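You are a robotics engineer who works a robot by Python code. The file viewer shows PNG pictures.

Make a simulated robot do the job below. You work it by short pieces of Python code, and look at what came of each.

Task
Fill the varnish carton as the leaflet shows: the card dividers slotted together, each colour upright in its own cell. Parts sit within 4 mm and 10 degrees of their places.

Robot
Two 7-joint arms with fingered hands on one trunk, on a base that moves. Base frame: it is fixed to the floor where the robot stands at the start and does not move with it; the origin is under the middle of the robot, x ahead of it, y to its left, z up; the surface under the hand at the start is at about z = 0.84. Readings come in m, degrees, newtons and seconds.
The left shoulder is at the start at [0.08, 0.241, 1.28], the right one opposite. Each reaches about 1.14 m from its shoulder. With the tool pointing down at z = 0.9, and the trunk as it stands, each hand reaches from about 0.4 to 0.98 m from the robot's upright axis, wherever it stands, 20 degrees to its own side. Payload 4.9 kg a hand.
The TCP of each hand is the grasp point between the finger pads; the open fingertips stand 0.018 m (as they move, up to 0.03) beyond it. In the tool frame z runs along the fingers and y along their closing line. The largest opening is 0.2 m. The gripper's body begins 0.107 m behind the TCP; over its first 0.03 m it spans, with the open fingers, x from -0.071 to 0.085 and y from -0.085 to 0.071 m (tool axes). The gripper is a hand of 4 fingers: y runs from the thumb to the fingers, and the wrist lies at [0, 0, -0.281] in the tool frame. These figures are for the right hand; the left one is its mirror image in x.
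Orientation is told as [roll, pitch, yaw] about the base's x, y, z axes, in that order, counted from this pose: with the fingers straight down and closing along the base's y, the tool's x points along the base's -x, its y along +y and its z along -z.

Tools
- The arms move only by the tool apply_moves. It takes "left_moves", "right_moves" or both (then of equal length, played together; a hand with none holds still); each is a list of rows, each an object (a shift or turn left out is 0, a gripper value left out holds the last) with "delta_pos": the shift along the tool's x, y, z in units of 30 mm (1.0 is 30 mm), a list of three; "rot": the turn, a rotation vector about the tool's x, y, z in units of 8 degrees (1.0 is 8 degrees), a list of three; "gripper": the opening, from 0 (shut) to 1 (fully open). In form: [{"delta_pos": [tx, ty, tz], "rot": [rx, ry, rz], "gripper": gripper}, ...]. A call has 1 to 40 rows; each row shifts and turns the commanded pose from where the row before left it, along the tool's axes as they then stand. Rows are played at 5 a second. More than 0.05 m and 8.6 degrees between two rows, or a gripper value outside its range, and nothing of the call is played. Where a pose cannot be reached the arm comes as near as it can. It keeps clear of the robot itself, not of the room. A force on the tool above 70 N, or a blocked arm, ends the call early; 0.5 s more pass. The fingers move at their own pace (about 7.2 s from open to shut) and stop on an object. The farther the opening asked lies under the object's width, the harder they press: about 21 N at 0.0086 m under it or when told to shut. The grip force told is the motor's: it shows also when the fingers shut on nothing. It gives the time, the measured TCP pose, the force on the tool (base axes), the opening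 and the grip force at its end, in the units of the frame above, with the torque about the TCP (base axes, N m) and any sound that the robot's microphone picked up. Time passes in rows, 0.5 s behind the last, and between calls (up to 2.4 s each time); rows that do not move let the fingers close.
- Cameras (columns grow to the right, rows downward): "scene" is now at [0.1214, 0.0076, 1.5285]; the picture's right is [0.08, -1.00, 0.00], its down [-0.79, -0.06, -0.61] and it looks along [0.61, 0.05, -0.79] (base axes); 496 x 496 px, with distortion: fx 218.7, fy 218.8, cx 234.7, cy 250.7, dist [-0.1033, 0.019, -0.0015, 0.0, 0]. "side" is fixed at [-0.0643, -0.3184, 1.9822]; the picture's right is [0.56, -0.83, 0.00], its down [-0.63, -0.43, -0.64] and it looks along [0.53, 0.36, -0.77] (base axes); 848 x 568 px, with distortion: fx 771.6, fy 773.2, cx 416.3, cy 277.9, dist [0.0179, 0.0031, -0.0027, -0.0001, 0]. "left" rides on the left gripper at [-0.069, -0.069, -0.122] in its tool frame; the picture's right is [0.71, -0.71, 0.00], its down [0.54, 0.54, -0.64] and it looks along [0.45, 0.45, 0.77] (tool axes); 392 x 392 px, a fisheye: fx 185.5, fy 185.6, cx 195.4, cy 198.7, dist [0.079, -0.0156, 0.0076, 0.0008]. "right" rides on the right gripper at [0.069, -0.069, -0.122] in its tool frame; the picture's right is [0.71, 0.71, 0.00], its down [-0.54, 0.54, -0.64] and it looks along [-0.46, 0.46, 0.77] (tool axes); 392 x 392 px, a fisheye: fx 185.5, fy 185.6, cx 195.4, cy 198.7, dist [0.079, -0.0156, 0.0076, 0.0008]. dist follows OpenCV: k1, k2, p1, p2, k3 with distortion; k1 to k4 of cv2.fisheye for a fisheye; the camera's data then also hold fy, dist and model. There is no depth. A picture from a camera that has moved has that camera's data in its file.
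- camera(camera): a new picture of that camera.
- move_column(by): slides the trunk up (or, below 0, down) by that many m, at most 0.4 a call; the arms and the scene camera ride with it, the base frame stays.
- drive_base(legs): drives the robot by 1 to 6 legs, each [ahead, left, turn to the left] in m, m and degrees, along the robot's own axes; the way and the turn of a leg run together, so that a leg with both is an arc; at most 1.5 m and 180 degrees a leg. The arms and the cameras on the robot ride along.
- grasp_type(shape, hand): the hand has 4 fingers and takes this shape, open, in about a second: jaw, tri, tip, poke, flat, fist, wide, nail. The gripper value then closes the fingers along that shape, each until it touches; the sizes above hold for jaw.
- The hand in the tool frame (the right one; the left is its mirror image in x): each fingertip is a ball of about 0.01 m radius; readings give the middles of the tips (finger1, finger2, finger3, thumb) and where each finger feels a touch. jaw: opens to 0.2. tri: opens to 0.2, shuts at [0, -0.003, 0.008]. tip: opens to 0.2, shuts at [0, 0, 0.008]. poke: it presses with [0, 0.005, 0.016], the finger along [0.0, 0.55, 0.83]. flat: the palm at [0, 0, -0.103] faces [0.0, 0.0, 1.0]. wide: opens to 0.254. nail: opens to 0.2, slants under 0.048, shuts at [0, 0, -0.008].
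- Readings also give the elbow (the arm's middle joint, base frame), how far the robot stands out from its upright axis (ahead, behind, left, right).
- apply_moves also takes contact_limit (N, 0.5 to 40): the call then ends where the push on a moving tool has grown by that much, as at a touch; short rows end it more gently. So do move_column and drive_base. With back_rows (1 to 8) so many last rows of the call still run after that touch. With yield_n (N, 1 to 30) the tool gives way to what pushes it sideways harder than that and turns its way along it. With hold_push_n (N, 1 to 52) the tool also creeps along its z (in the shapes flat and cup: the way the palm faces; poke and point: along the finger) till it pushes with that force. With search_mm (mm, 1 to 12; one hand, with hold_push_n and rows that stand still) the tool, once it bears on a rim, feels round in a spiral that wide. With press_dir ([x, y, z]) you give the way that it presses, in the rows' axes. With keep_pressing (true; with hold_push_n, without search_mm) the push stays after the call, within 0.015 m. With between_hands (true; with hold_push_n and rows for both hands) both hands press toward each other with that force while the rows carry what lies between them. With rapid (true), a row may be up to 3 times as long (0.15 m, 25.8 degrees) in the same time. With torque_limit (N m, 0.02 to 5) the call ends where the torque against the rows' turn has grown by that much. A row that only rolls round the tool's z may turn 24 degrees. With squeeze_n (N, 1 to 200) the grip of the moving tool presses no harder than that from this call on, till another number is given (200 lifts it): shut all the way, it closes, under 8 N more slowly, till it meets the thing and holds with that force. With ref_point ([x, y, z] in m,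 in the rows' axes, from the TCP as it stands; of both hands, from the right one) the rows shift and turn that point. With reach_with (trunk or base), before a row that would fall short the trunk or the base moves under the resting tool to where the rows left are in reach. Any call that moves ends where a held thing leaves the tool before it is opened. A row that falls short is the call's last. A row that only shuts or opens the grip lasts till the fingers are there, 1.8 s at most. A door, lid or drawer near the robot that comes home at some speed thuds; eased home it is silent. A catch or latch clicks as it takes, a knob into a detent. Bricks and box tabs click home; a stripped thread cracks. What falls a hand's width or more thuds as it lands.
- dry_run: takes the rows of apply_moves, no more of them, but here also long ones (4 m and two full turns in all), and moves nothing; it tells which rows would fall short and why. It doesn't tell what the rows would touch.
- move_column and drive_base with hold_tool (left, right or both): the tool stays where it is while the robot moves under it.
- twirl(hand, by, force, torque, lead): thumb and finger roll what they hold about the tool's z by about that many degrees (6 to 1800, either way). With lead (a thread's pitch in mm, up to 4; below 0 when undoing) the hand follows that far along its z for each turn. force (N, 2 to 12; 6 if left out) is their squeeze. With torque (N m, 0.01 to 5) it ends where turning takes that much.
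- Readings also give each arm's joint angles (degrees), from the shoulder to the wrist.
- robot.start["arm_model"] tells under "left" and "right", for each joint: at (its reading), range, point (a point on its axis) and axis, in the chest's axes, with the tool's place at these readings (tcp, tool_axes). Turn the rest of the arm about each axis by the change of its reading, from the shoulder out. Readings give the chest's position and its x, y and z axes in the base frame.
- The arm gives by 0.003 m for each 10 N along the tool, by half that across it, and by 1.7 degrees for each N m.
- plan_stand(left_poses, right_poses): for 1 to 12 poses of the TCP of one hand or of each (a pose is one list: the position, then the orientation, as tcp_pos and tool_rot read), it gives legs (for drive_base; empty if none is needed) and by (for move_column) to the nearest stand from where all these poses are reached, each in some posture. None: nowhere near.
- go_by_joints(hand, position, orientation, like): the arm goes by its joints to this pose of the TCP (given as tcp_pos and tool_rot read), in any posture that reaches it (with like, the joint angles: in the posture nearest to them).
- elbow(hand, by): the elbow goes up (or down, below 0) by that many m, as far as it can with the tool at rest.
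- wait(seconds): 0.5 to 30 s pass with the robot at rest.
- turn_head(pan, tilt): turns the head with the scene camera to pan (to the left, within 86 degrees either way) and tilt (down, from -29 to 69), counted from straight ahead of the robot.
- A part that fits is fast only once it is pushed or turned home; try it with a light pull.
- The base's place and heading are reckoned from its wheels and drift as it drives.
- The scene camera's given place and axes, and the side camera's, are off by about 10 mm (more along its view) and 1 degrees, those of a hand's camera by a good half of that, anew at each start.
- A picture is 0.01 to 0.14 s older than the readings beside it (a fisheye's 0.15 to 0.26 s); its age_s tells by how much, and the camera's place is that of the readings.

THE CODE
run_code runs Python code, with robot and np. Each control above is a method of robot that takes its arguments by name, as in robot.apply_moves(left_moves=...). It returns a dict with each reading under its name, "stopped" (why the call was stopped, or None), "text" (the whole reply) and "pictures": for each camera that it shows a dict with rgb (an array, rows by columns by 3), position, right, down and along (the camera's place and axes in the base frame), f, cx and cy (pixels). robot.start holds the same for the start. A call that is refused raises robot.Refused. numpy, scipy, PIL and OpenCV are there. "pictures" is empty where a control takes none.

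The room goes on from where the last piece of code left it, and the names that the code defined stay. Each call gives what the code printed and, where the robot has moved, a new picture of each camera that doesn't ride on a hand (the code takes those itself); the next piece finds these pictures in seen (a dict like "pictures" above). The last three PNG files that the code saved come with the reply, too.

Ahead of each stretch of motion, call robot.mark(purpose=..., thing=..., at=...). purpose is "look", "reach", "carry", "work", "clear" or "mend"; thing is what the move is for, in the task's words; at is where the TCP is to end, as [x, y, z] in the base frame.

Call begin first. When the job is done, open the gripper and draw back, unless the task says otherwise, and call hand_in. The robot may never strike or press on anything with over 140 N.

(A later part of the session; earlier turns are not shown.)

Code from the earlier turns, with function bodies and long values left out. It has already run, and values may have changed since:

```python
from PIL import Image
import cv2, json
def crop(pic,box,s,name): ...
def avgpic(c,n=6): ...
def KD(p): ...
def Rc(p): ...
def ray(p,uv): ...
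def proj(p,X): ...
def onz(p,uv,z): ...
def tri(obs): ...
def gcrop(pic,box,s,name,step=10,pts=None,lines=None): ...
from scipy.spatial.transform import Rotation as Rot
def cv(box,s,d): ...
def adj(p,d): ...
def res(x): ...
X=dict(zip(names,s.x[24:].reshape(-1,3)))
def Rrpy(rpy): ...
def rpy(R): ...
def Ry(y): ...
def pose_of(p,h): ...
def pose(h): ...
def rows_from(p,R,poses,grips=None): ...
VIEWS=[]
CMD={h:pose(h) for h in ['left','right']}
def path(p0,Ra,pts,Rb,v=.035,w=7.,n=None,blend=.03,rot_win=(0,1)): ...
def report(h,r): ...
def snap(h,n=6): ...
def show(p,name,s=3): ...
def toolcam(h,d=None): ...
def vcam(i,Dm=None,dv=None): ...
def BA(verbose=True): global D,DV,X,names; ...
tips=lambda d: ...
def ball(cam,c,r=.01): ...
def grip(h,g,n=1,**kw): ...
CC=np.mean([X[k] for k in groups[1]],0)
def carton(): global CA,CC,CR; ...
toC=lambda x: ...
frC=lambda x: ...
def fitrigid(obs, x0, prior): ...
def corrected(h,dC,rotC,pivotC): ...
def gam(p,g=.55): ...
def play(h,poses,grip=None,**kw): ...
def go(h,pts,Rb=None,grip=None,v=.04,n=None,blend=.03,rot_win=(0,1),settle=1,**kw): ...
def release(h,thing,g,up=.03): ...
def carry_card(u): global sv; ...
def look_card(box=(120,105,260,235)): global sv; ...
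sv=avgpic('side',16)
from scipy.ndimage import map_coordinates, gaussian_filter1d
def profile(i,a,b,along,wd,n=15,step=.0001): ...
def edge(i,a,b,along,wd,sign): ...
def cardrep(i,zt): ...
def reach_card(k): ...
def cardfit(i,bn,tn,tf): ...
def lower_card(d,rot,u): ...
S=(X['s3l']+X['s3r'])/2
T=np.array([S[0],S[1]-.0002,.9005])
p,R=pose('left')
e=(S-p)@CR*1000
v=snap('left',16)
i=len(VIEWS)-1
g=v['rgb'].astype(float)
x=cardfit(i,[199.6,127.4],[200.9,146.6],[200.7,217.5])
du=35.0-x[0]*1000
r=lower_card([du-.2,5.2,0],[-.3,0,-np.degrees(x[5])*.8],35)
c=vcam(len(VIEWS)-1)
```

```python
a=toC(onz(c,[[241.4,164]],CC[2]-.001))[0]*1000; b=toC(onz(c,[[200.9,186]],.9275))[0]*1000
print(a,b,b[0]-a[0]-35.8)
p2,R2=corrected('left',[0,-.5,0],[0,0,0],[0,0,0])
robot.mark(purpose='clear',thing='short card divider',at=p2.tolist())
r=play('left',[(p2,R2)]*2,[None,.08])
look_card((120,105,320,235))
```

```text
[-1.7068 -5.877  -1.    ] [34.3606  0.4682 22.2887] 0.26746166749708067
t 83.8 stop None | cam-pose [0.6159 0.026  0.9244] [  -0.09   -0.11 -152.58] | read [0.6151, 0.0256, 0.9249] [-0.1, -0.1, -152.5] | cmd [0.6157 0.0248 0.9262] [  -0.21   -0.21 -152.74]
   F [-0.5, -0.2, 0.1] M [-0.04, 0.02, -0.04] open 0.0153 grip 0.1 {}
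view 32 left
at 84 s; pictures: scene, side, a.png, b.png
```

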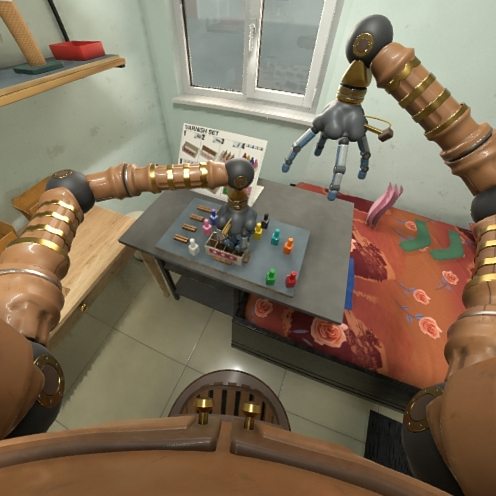

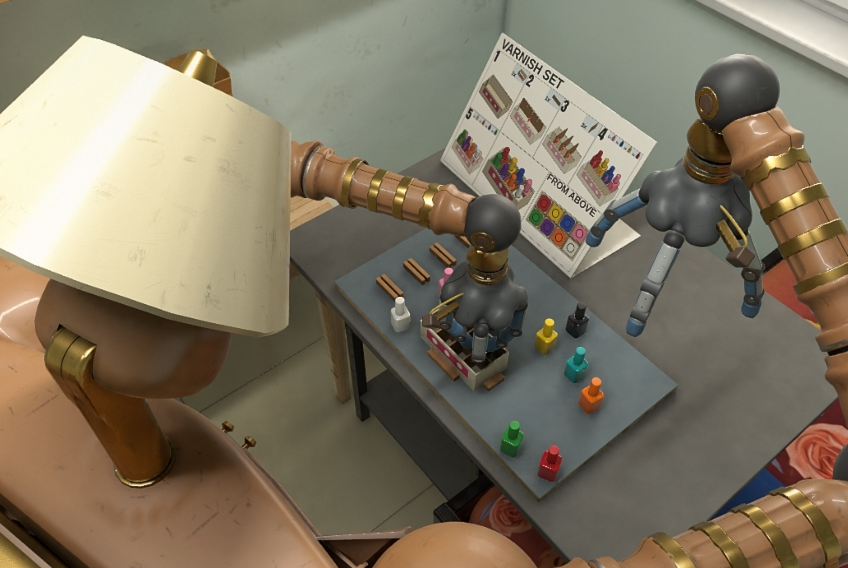

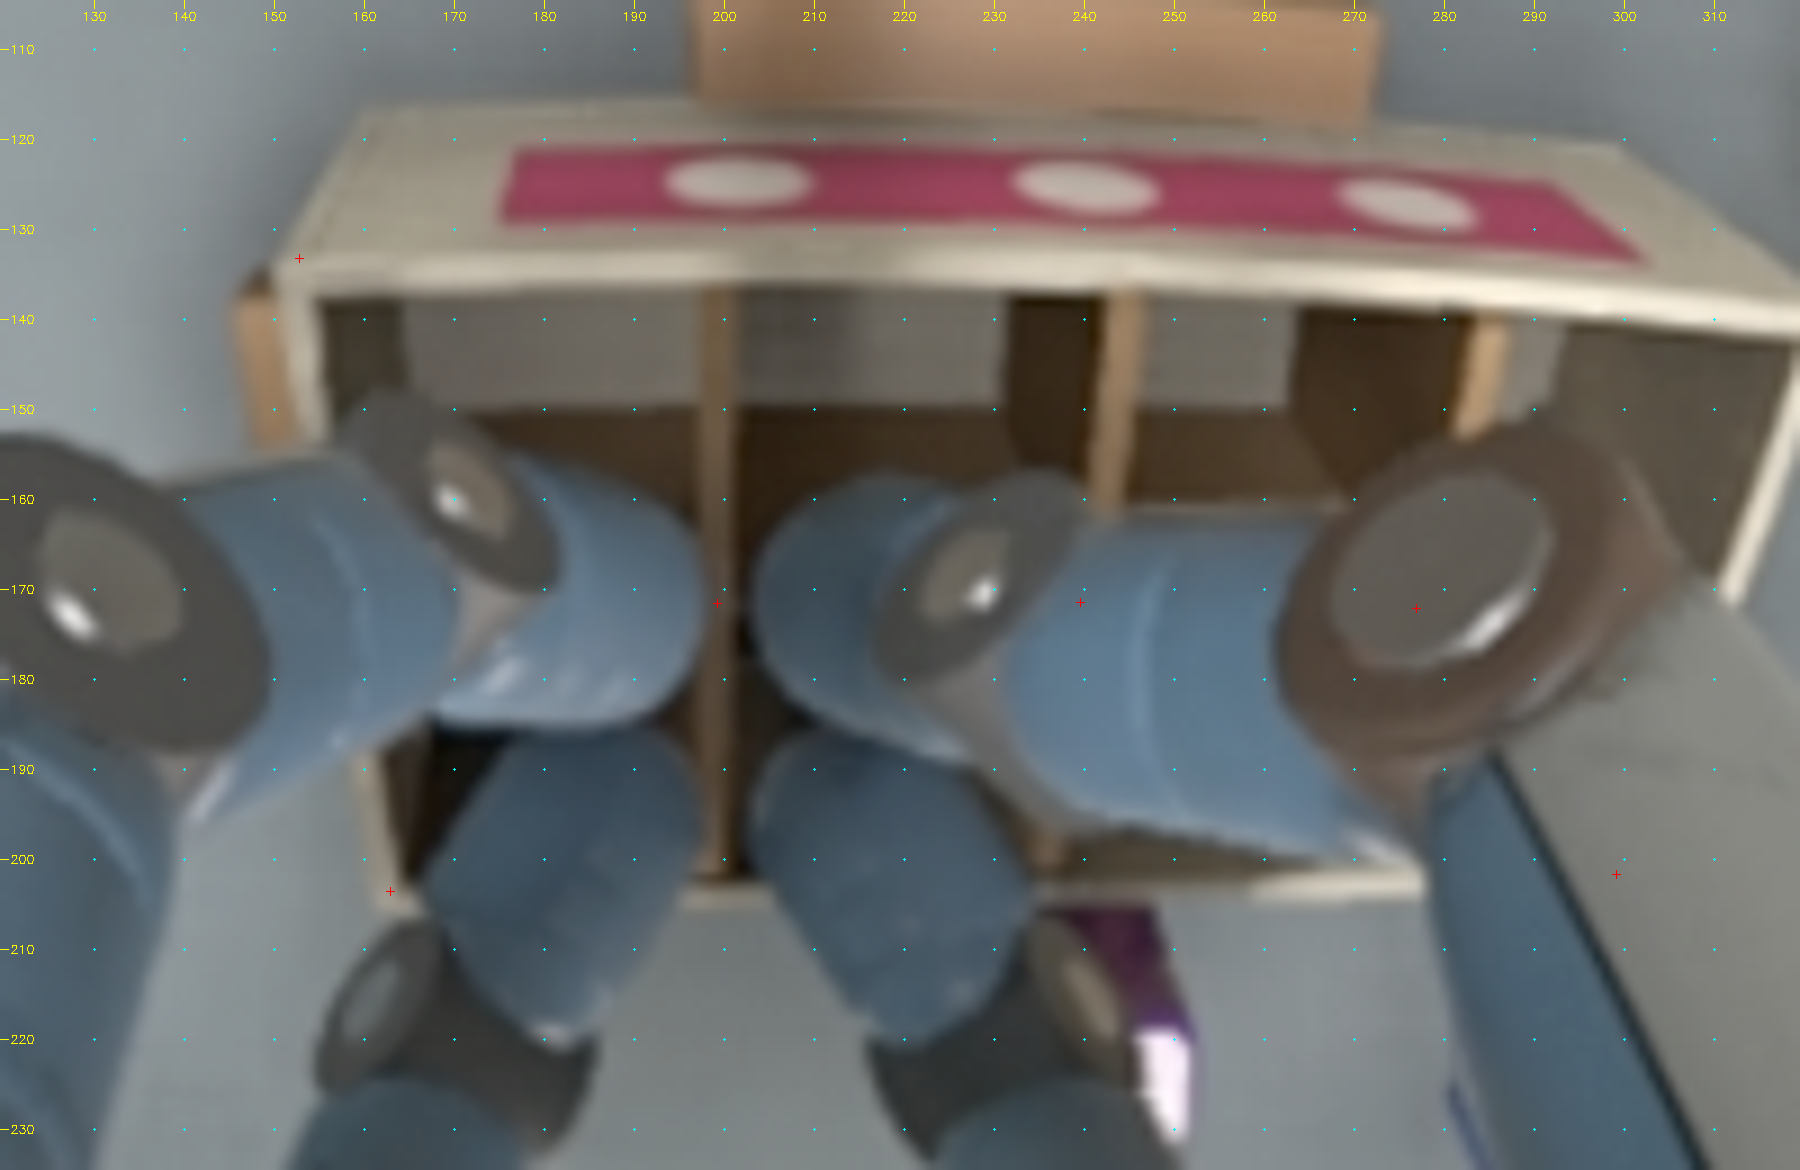

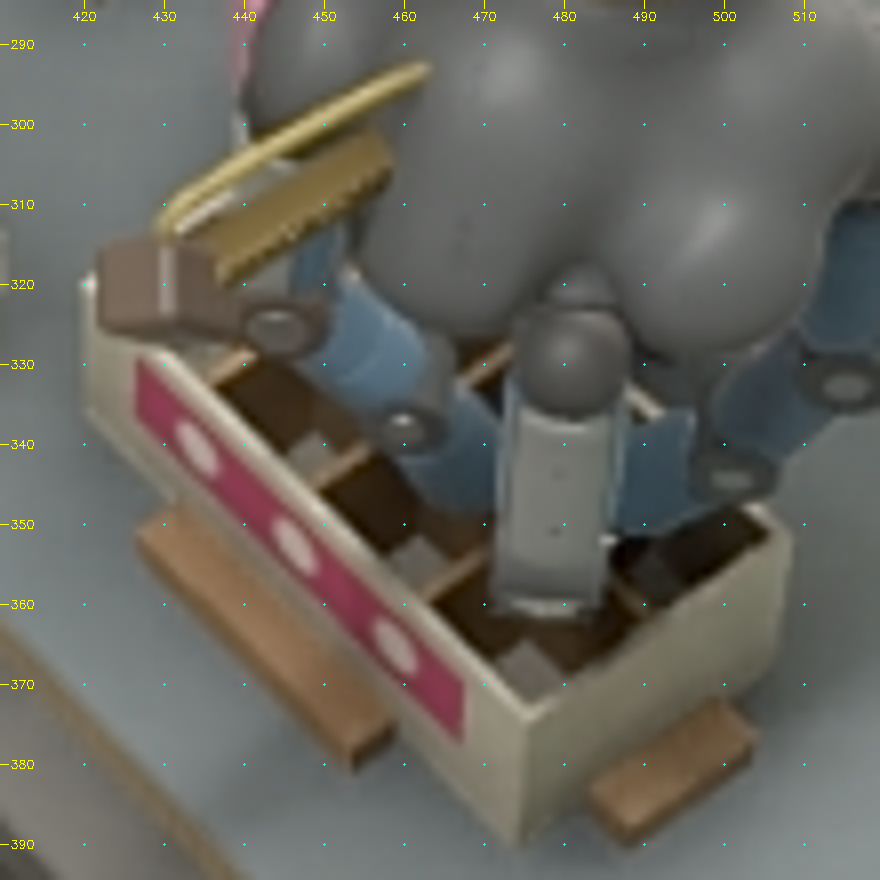

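```python
from scipy.spatial import ConvexHull
from scipy.optimize import minimize
from scipy.ndimage import gaussian_filter
ZM=.8540
DIM=dict(a=.0145,rc=.005,hb=.042,re=.003,rcap=.008,H=.0748)
def bpts(d):
    a,rc,hb,re=d['a'],d['rc'],d['hb'],d['re']; body=[]
    rings=[(re*(1-np.cos(t)),hb-re+re*np.sin(t)) for t in np.radians([0,30,60,90])]+[(re*(1-np.cos(t)),re-re*np.sin(t)) for t in np.radians([0,45,90])]
    for ins,z in rings:
        for k in range(4):
            c=(a-rc)*np.sqrt(2)*np.array([np.cos(np.pi/4+k*np.pi/2),np.sin(np.pi/4+k*np.pi/2)])
            for t in np.linspace(0,np.pi/2,5)+k*np.pi/2: body.append([*(c+max(rc-ins,1e-4)*np.array([np.cos(t),np.sin(t)])),z-d['H']])
    t=np.linspace(0,2*np.pi,20,endpoint=False); ring=np.c_[np.cos(t),np.sin(t)]*d['rcap']
    return np.array(body),np.r_[np.c_[ring,np.zeros(20)],np.c_[ring,np.full(20,hb-d['H'])]]
def resample(poly,n):
    Pp=np.r_[poly,poly[:1]]; s=np.r_[0,np.cumsum(np.linalg.norm(np.diff(Pp,axis=0),axis=1))]; t=(np.arange(n)+.5)/n*s[-1]
    k=np.clip(np.searchsorted(s,t)-1,0,len(poly)-1); e=Pp[k+1]-Pp[k]; e/=np.linalg.norm(e,axis=1)[:,None]
    return Pp[k]+e*(t-s[k])[:,None],np.c_[e[:,1],-e[:,0]]
def sil(c,top,Rb,BP):
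    ub,uc=[proj(c,x@Rb.T+top) for x in BP]; hb,hc=ConvexHull(ub),ConvexHull(uc)
    pb,nb=resample(ub[hb.vertices],140); pc,nc=resample(uc[hc.vertices],80)
    ins=lambda h,x:((x@h.equations[:,:2].T+h.equations[:,2]).max(1)<0)
    kb,kc=~ins(hc,pb),~ins(hb,pc)
    return np.r_[pb[kb],pc[kc]],np.r_[nb[kb],nc[kc]],[np.r_[ub[hb.vertices],ub[hb.vertices[:1]]],np.r_[uc[hc.vertices],uc[hc.vertices[:1]]],np.r_[ub[40:60],ub[40:41]],np.r_[uc[:20],uc[:1]]]
GR={}
def grads(i,s=.8):
    if (i,s) not in GR:
        im=np.sqrt(VIEWS[i]['rgb'].astype(float)); Y=im@[.3,.59,.11]; ch=[Y,1.2*(im[:,:,0]-Y),1.2*(im[:,:,2]-Y)]
        GR[i,s]=[(gaussian_filter(x,s,order=(0,1)),gaussian_filter(x,s,order=(1,0))) for x in ch]
    return GR[i,s]
def escore(i,pts,nrm,s=.8,mask=None):
    e=0
    for gx,gy in grads(i,s):
        e=e+(map_coordinates(gx,pts[:,::-1].T,order=1)*nrm[:,0]+map_coordinates(gy,pts[:,::-1].T,order=1)*nrm[:,1])**2
    e=e**.35
    if mask is not None: e=e*mask(pts)
    return e.mean()
Rz=lambda a:Rot.from_euler('z',a,degrees=True).as_matrix()
BV={'pink':[0,1,2,4,5],'blue':[0,1,2,4,5],'purple':[0,2,4],'white':[0,1,3,4,13],'yellow':[0,1,2,8],'orange':[0,1,2],'red':[0,1,2],'green':[0,1,2]}
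VC={i:vcam(i) for i in range(len(VIEWS))}
BP=bpts(DIM); YAW={}
for k in BV:
    sc=np.array([[escore(i,*sil(VC[i],X[k],Rz(a),BP)[:2]) for a in range(0,90,2)] for i in BV[k]])
    YAW[k]=2.*np.argmax(sc.sum(0)); print(k,YAW[k],2*np.argmax(sc,1))
close=[('pink',5),('blue',5),('yellow',8),('white',13),('pink',4),('blue',4)]
keys=['a','rc','hb','re','rcap','H']
offs={c:np.zeros(3) for c in close}
for it in range(3):
    for k,i in close:
        offs[k,i]=minimize(lambda x:-escore(i,*sil(VC[i],X[k]+[x[0]/1000,x[1]/1000,0],Rz(YAW[k]+3*x[2]),BP)[:2]),offs[k,i],method='Powell',options=dict(xtol=.02,ftol=1e-4),bounds=[(-2,2)]*3).x
    def f(x):
        B=bpts(dict(zip(keys,x/1000))); return -sum(escore(i,*sil(VC[i],X[k]+[offs[k,i][0]/1000,offs[k,i][1]/1000,0],Rz(YAW[k]+3*offs[k,i][2]),B)[:2]) for k,i in close)
    x0=np.array([DIM[k]*1000 for k in keys])
    s=minimize(f,x0,method='Nelder-Mead',options=dict(initial_simplex=np.r_[[x0],x0+np.eye(6)*.6],maxfev=200)); DIM=dict(zip(keys,s.x/1000)); BP=bpts(DIM); print(s.x,s.fun)
print(offs)
def tile(i,top,Rb,sz=330,c=None):
    L=sil(c or vcam(i),top,Rb,BP)[2]; a=np.vstack(L); m=(a.min(0)+a.max(0))/2; h=int(np.ptp(a,axis=0).max()/2+6)
    b=(int(m[0])-h,int(m[1])-h,int(m[0])+h,int(m[1])+h); s=sz/(2*h)
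    im=np.array(Image.fromarray(gam(VIEWS[i],.8)).crop(b).resize((sz,sz),Image.BICUBIC))
    for l in L: cv2.polylines(im,[np.round(((l-b[:2]+.5)*s-.5)*16).astype(np.int32)],False,(0,255,255),1,cv2.LINE_AA,4)
    return im
T=[tile(i,X[k]+[offs[k,i][0]/1000,offs[k,i][1]/1000,0],Rz(YAW[k]+3*offs[k,i][2])) for k,i in close]+[tile(i,X[k],Rz(YAW[k])) for k,i in [('purple',4),('purple',0),('red',0),('red',2),('green',0),('orange',2)]]
Image.fromarray(np.vstack([np.hstack(T[j:j+4]) for j in (0,4,8)])).save('a.png')
```

```text
pink 52.0 [50 72 50 52 54]
blue 50.0 [46 36 56 52 50]
purple 82.0 [ 0 82 80]
white 58.0 [56 50 58 60 58]
yellow 76.0 [80 74 74 76]
orange 66.0 [66 66 64]
red 12.0 [10  4 14]
green 8.0 [8 2 4]
[14.6629  6.9862 41.5651  3.0257  8.005  73.9669] -7.2648194676594136
[14.6471  6.9913 41.7869  3.1048  7.9857 74.0336] -7.268195752720222
[14.6471  6.9949 41.8402  3.1223  7.9865 74.038 ] -7.268873406856103
{('pink', 5): array([ 0.0397, -0.0352,  0.5381]), ('blue', 5): array([-0.0817, -0.2192,  0.1881]), ('yellow', 8): array([ 0.3525, -0.2309,  0.3206]), ('white', 13): array([0.353 , 0.1125, 0.4721]), ('pink', 4): array([-0.1903,  0.3704, -0.1035]), ('blue', 4): array([ 0.6869, -0.2674,  0.5694])}
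at 84 s; pictures: a.png
```

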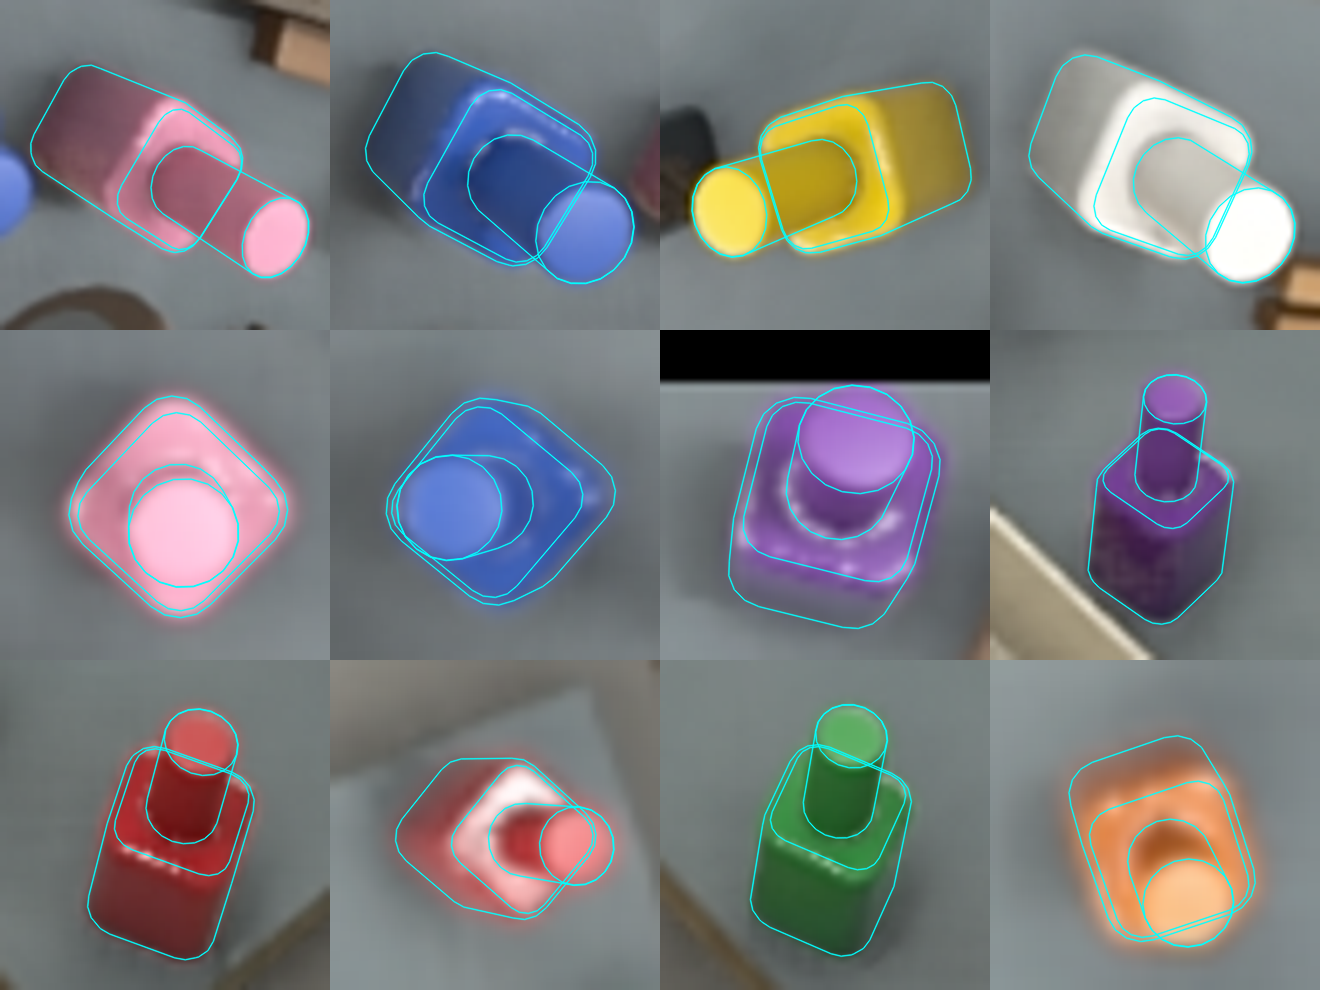

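```python
YAW.update(pink=52.6,blue=51.1,yellow=76.8,white=59.2,purple=81.5,green=7,red=12,orange=66)
CELL=dict(red=(-53.6,17.9),yellow=(-17.9,17.9),blue=(17.9,17.9),pink=(53.6,17.9),green=(-53.6,-17.9),purple=(-17.9,-17.9),orange=(17.9,-17.9),white=(53.6,-17.9))
wrap=lambda a:(a+45)%90-45
def reach_bottle(k,z=.9295,zc=.975,right=None):
    T=np.array([X[k][0],X[k][1],z]); yaw=CA-45+wrap(YAW[k]-CA)
    robot.mark(purpose='reach',thing=k+' varnish bottle',at=[float(T[0]),float(T[1]),.9295])
    p=CMD['left'][0]
    ps=path(*CMD['left'],[[p[0],p[1],zc],[T[0],T[1],zc],T] if z<zc-.005 else [[p[0],p[1],zc],T],Ry(yaw),v=.04,blend=.025,rot_win=(.15,.9)); ps+=[ps[-1]]
    up=np.cumsum([q[0][2]>.955 for q in ps])>0
    r=play('left',ps,[.19 if u else None for u in up])
    v=snap('left'); i=len(VIEWS)-1
    gcrop(gam(v,.8),(150,115,250,225),9,'a.png',lines=sil(vcam(i),X[k],Rz(YAW[k]),BP)[2])
    sv=avgpic('side'); gcrop(gam(sv,.7),(400,270,530,400),7,'b.png')
    print('cap rel',(X[k]-pose('left')[0])*1000)
    return r
r=reach_bottle('pink')
```

```text
t 86.0 stop None | cam-pose [0.7122 0.1534 0.9303] [  -0.15    0.24 -172.43] | read [0.7111, 0.1539, 0.9288] [-0.1, 0.2, -172.5] | cmd [0.7137 0.1516 0.9295] [   0.     0.  -172.4]
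   F [-0.3, -0.5, 0.5] M [-0.01, -0.01, -0.01] open 0.0378 grip 0.0 {}
view 33 left
cap rel [ 1.5083 -1.7785 -1.6705]
at 86 s; pictures: scene, side, a.png, b.png
```

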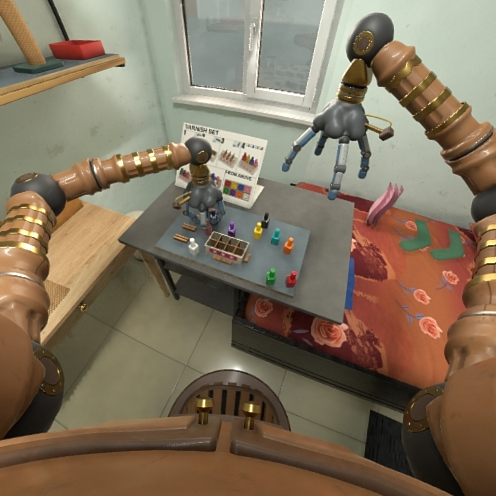

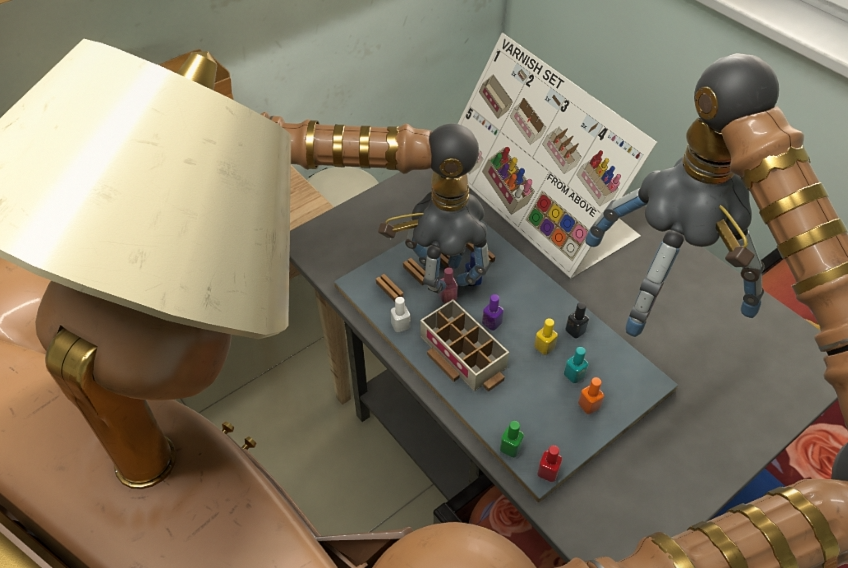

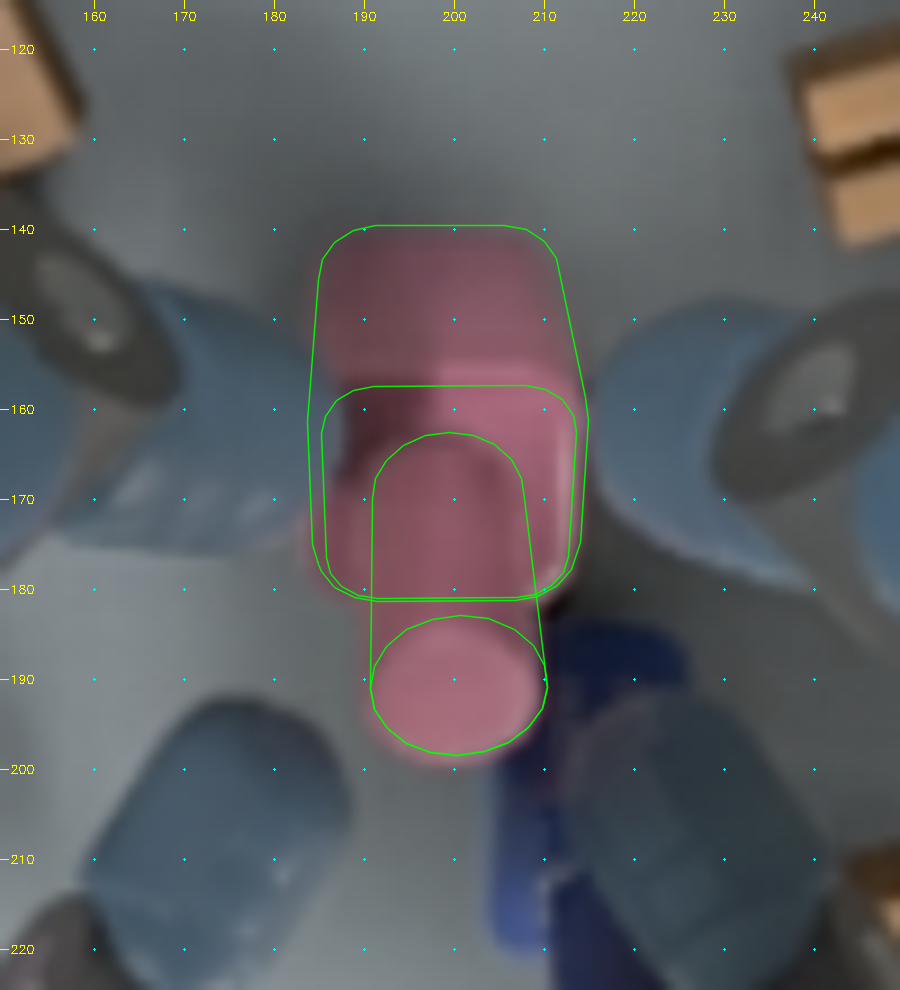

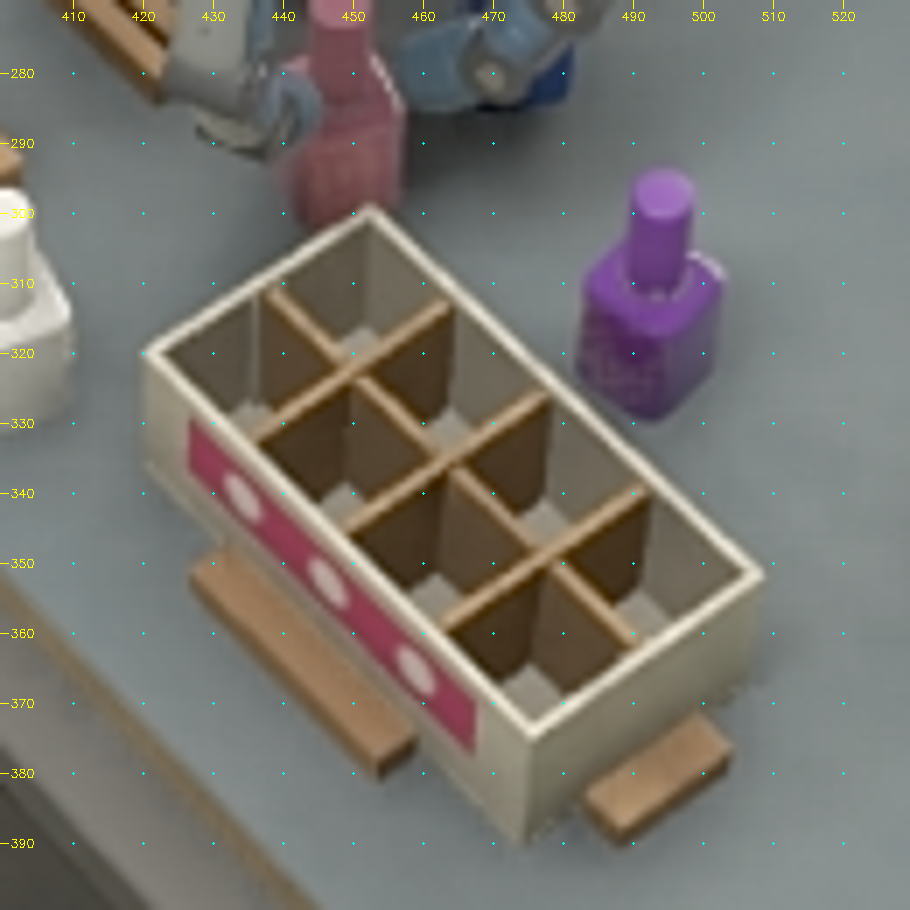

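```python
def fmask(d):
    m=np.ones((392,392),np.uint8); tc=toolcam('left')
    for k in (0,3):
        t=tips(d)[k]; o=np.r_[t[:2]/d,0]
        for s in np.linspace(0,.04,12):
            cv2.fillConvexPoly(m,np.round(ball(tc,t+s*(.68*o+[0,0,-.73]),.0113+s*.08)).astype(np.int32),0)
    m=gaussian_filter(m.astype(float),.7)
    return lambda pts:map_coordinates(m,pts[:,::-1].T,order=1)
def fit_standing(k,i,opening):
    c=vcam(i); m=fmask(opening/2+.01); x=np.zeros(4)
    for s in (2.,.8):
        f=lambda x:-escore(i,*sil(c,X[k]+x[:3]/1000,Rz(YAW[k]+3*x[3]),BP)[:2],s=s,mask=m)+.004*x[2]**2+.001*x[3]**2
        x=minimize(f,x,method='Nelder-Mead',options=dict(initial_simplex=np.r_[[x],x+np.eye(4)*s*.7],xatol=.03,fatol=1e-5)).x
    top=X[k]+x[:3]/1000; print('standing fit',x.round(2),'yaw',round(YAW[k]+3*x[3],1),'cap-tcp',((top-pose_of(VIEWS[i],'left')[0])*1000).round(1))
    gcrop(gam(VIEWS[i],.8),(165,115,235,215),8,'c.png',lines=sil(c,top,Rz(YAW[k]+3*x[3]),BP)[2])
    return top,YAW[k]+3*x[3]
def cell_lines(c):
    Ls=[frC(np.linspace([u,-.0358,0],[u,.0358,0],8)) for u in (-.0716,-.0358,0,.0358,.0716)]+[frC(np.linspace([-.0716,v,0],[.0716,v,0],12)) for v in (-.0358,0,.0358)]
    return [proj(c,l) for l in Ls]
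def grasp_carry(k,r):
    i=len(VIEWS)-1; top,yaw=fit_standing(k,i,r['left_opening'])
    d=top+[0,0,.0005]-pose_of(VIEWS[i],'left')[0]
    assert np.linalg.norm(d[:2])<.007 and abs(d[2])<.004
    p,R=CMD['left']
    r=play('left',[(p+d,R)]*2,[.15,0],squeeze_n=10)
    assert 'left_touch' in r and .009<r['left_opening']<.02
    p=CMD['left'][0]; T=frC(np.r_[np.array(CELL[k])/1000+[0,.001],0])
    robot.mark(purpose='carry',thing=k+' varnish bottle',at=[float(T[0]),float(T[1]),.933])
    r=go('left',[[p[0],p[1],1.03],[T[0],T[1],1.03],[T[0],T[1],.989]],rpy(R)[2]-wrap(yaw-CA),blend=.03,rot_win=(.2,.92))
    look_bottle(); return r
def look_bottle():
    global sv
    v=snap('left',10); i=len(VIEWS)-1
    gcrop(gam(v,.7),(150,100,250,210),10,'a.png',step=5)
    sv=avgpic('side'); gcrop(gam(sv,.7),(410,275,525,395),7,'b.png')
snap('left'); r=grasp_carry('pink',r)
```

```text
view 34 left
standing fit [ 0.75 -1.17  0.13  0.88] yaw 55.2 cap-tcp [ 2.3 -2.9 -1.5]
t 87.9 stop None | cam-pose [0.7166 0.1492 0.9281] [  -0.1     0.26 -172.42] | read [0.7139, 0.1493, 0.9274] [-0.1, 0.2, -172.4] | cmd [0.7159 0.1487 0.9285] [   0.     0.  -172.4]
   F [-0.2, -0.5, -0.1] M [0.01, 0.0, 0.03] open 0.0115 grip 10.0 {'left_touch': [[-0.0089, 0.0002, 0.0073], [-0.0001, 0.009, 0.008], [0.0074, 0.0002, 0.0077], [0.0, -0.0072, 0.0074]]}
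t 90.6 stop None | cam-pose [0.6222 0.0032 0.9923] [  -0.27   -0.06 -154.76] | read [0.6227, 0.0039, 0.9926] [-0.1, -0.1, -154.7] | cmd [0.6238 0.0038 0.989 ] [   0.      0.   -154.73]
   F [1.4, 0.0, -0.4] M [0.02, 0.01, -0.03] open 0.0115 grip 10.2 {'left_touch': [[-0.0085, 0.0001, 0.008], [-0.0002, 0.009, 0.0079], [0.0065, 0.0007, 0.0084], [0.0, -0.0072, 0.0084]]}
view 35 left
at 91 s; pictures: scene, side, c.png, a.png, b.png
```

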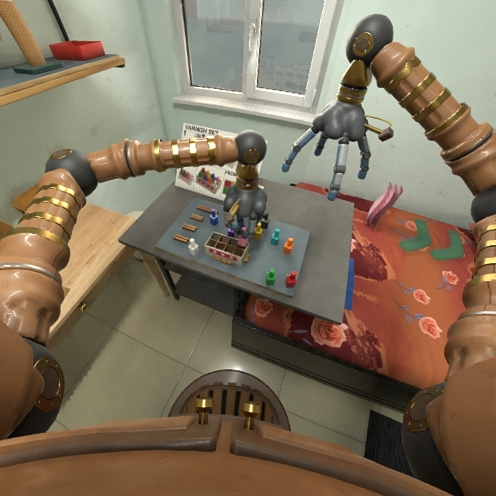

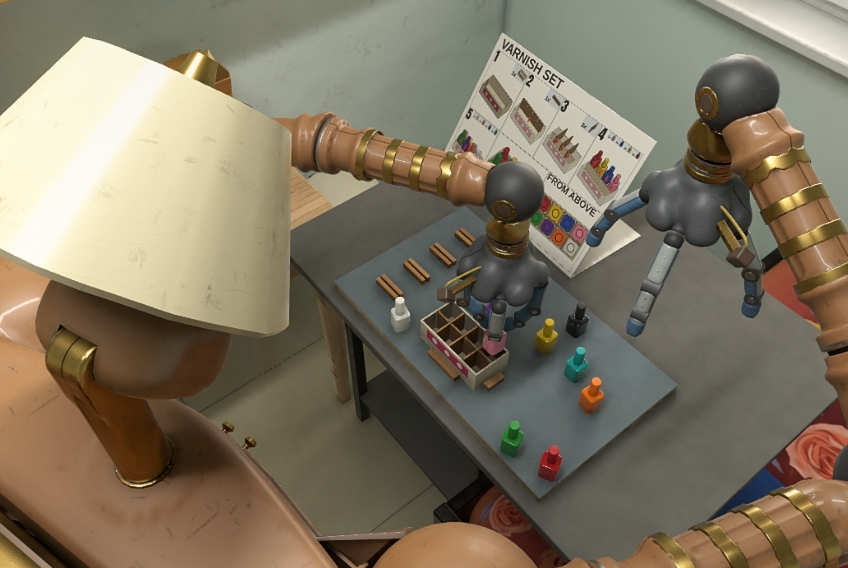

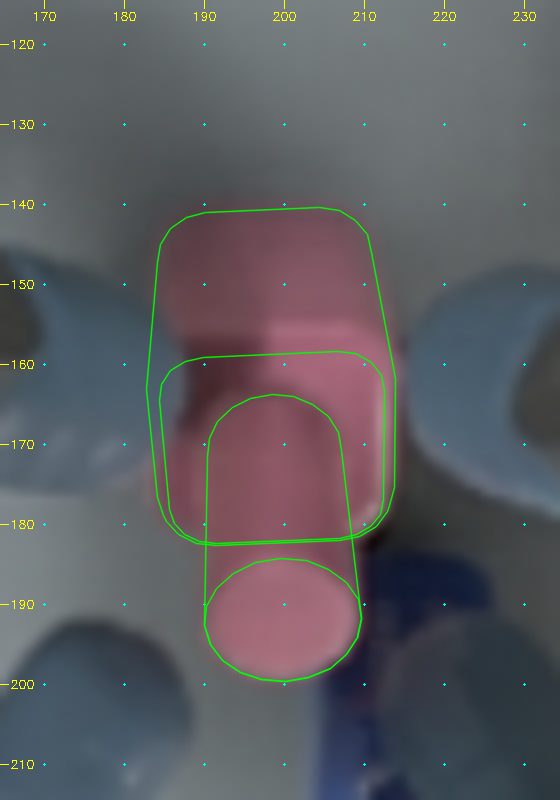

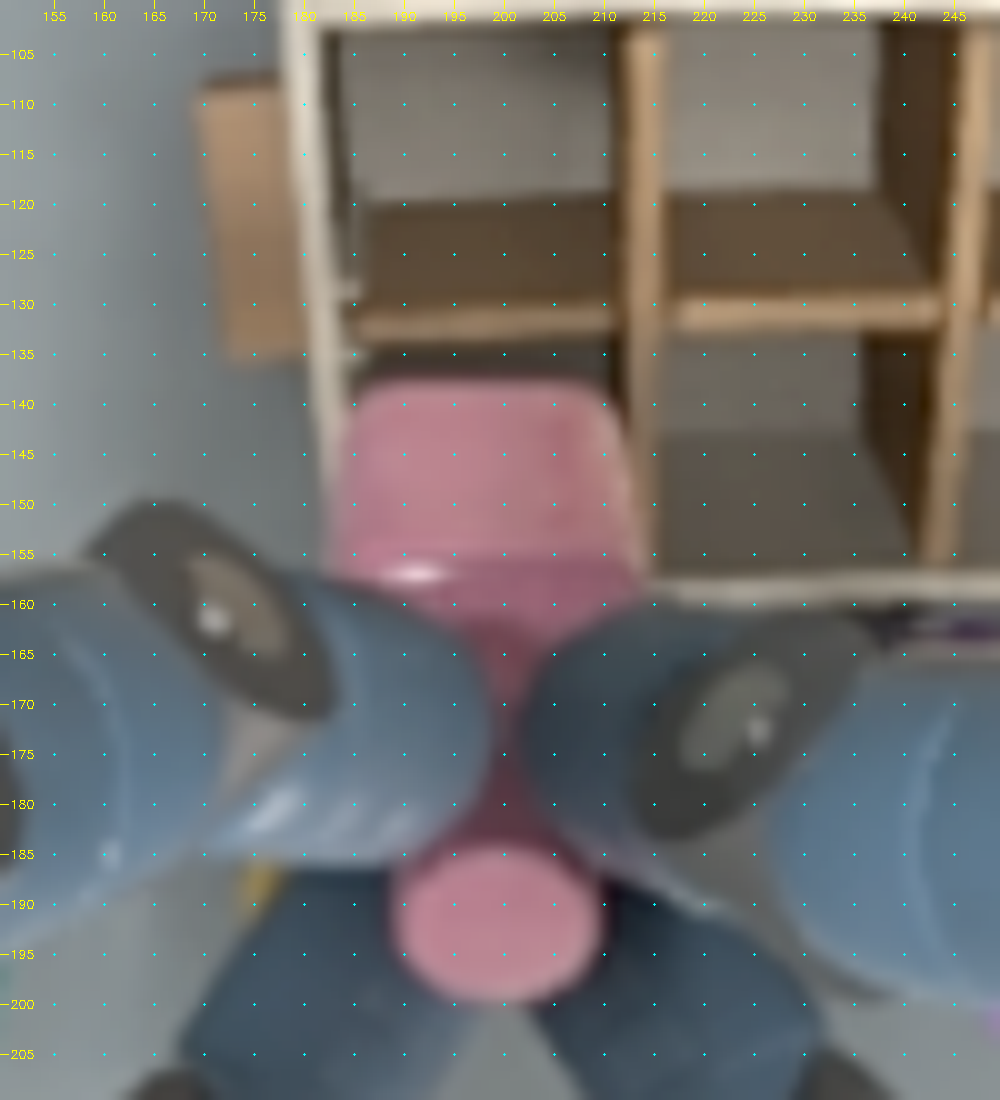

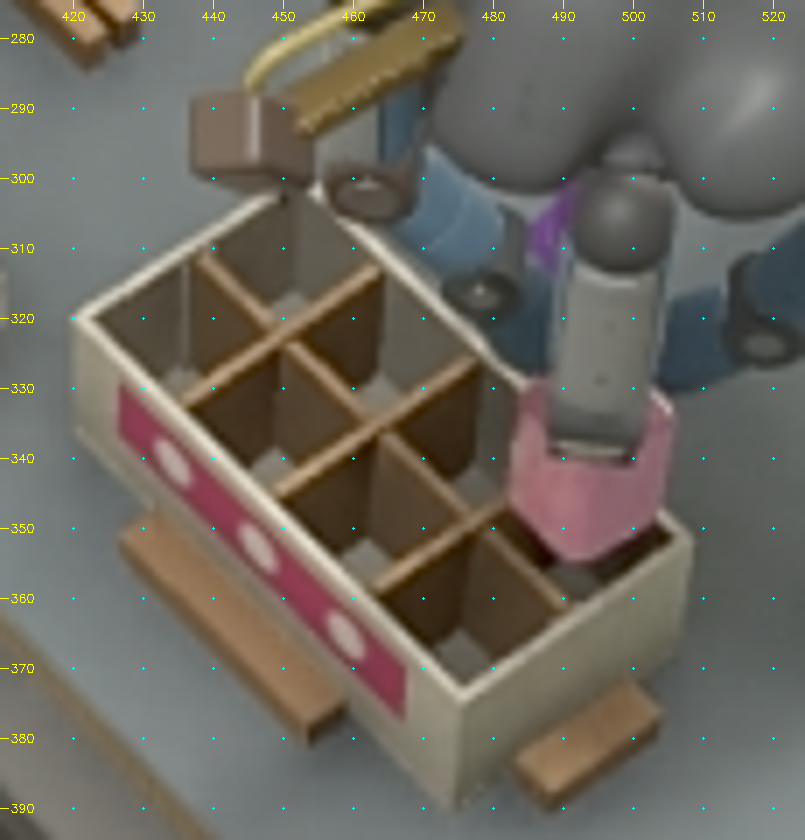

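```python
def ridge(i,a,b,along,wd):
    x,c=profile(i,a,b,along,wd,n=9); g=-gaussian_filter1d(c@[.3,.59,.11],13,order=2,mode='nearest'); k=np.argmax(g[25:-25])+25
    return float(x[k,np.argmax(np.abs(np.array(b)-a))])
def cell_meas(k,i):
    u,v=CELL[k]; zz=lambda uu:0 if abs(uu)>60 else -1
    us=[]
    for uu in (u-17.9,u+17.9):
        us.append([ridge(i,[uu-7,vv,zz(uu)],[uu+7,vv,zz(uu)],[0,1,0],4) for vv in ((-24,-8,8) if v>0 else (-30,-24))])
    fr=[ridge(i,[uu,-42,0],[uu,-28,0],[1,0,0],8) for uu in (u,-36,36)]
    lo=ridge(i,[u,-6,-1],[u,8,-1],[1,0,0],9) if v>0 else None
    print('u lines',np.round(us,1).tolist(),'front rim',np.round(fr,1),'long',lo)
    uc=(np.mean(us[0][-2:])+np.mean(us[1][-2:]))/2
    vc=(lo+fr[0]+71.7)/2 if v>0 else fr[0]+17.9
    return uc,vc,np.degrees((fr[2]-fr[1])/72)
def fit_held(k,i,opening=.012):
    c=vcam(i); m=fmask(opening/2+.01); p,R=pose_of(VIEWS[i],'left'); y0=rpy(R)[2]+45
    def ps(x): return p+CR@x[:3]/1000,Rot.from_rotvec(CR@np.radians([x[3],x[4],0])).as_matrix()@Rz(y0+3*x[5])
    x=np.zeros(6)
    for s in (1.6,.8,.8):
        f=lambda x:-escore(i,*sil(c,*ps(x),BP)[:2],s=s,mask=m)+.003*(x[0]**2+x[1]**2)+.006*x[2]**2+.001*(x[3]**2+x[4]**2+x[5]**2)
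        x=minimize(f,x,method='Nelder-Mead',options=dict(initial_simplex=np.r_[[x],x+np.eye(6)*s*.7],xatol=.03,fatol=1e-5)).x
    top,Rb=ps(x); bot=toC(top-Rb[:,2]*DIM['H'])*1000; yaw=y0+3*x[5]-CA
    uc,vc,ca=cell_meas(k,i)
    print('held',x.round(2),'top',(toC(top)*1000).round(1),'bottom',bot.round(1),'yaw',round(yaw,1),'| cell',round(uc,1),round(vc,1),round(ca,1))
    sq=frC(np.array([[uc+a*16.3,vc+b*16.3,-.5] for a,b in [(-1,-1),(1,-1),(1,1),(-1,1),(-1,-1)]])/1000)
    gcrop(gam(VIEWS[i],.8),(165,115,235,210),10,'c.png',lines=sil(c,top,Rb,BP)[2],pts=proj(c,sq))
    return dict(d=[uc-bot[0],vc-bot[1],0],rot=[-x[3],-x[4],ca-yaw],pivot=bot)
snap('left',10); F=fit_held('pink',len(VIEWS)-1); print(F, pose('left')[0])
```

```text
view 36 left
u lines [[36.3, 36.4, 36.8], [73.0, 73.1, 73.2]] front rim [-35.1 -35.3 -35.1] long 1.6999999999999993
held [ 1.36  1.51  1.05 -2.56  0.21 -0.58] top [56.  19.  88.1] bottom [55.8 15.7 14.2] yaw -4.4 | cell 54.8 19.1 0.2
{'d': [np.float64(-0.9379872345503415), np.float64(3.443707366734829), 0], 'rot': [np.float64(2.563807775900557), np.float64(-0.21041358665539944), np.float64(4.572649400509795)], 'pivot': array([55.7718, 15.7063, 14.1821])} [0.6222 0.0032 0.9923]
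at 91 s; pictures: c.png
```

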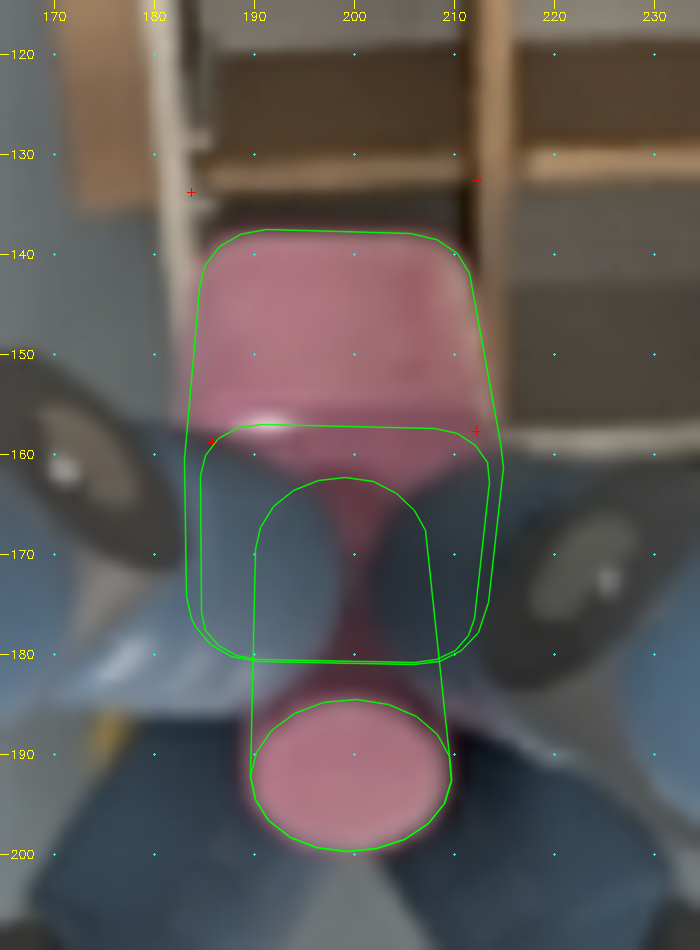

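```python
def lower_bottle(F):
    p,R=CMD['left']; p2,R2=corrected('left',F['d'],F['rot'],F['pivot']); tot=F['pivot'][2]+47.5
    dz=[3]+list(np.arange(7,tot-5,5.))+[tot-3,tot-1,tot+.5,tot+2]
    r=play('left',[(p2+[0,0,-d/1000],R2) for d in dz],contact_limit=3)
    print('went',round((p2[2]-CMD['left'][0][2])*1000,1),'of',round(tot,1))
    look_bottle(); return r
F['d'][1]=3.0; F['rot']=[2.0,0,3.3]
r=lower_bottle(F)
```

```text
t 94.0 stop stopped in row 14 (left hand): the force on the tool changed by as much as was asked; the commanded pose now lies on the row's line, as far along as the tool got | cam-pose [0.6246 0.0049 0.9321] [   1.28    1.74 -151.54] | read [0.6236, 0.0082, 0.9316] [1.2, 1.8, -151.5] | cmd [0.6246 0.0047 0.9319] [   1.39    1.44 -151.42]
   F [0.5, 0.6, 0.7] M [-0.01, 0.03, 0.01] open 0.0112 grip 9.8 {'left_touch': [[-0.0092, -0.0001, 0.0074], [-0.0007, 0.0089, 0.0078], [0.0067, 0.0004, 0.0075], [0.0003, -0.0071, 0.0085]]}
went 57.2 of 61.7
view 37 left
at 94 s; pictures: scene, side, a.png, b.png
```

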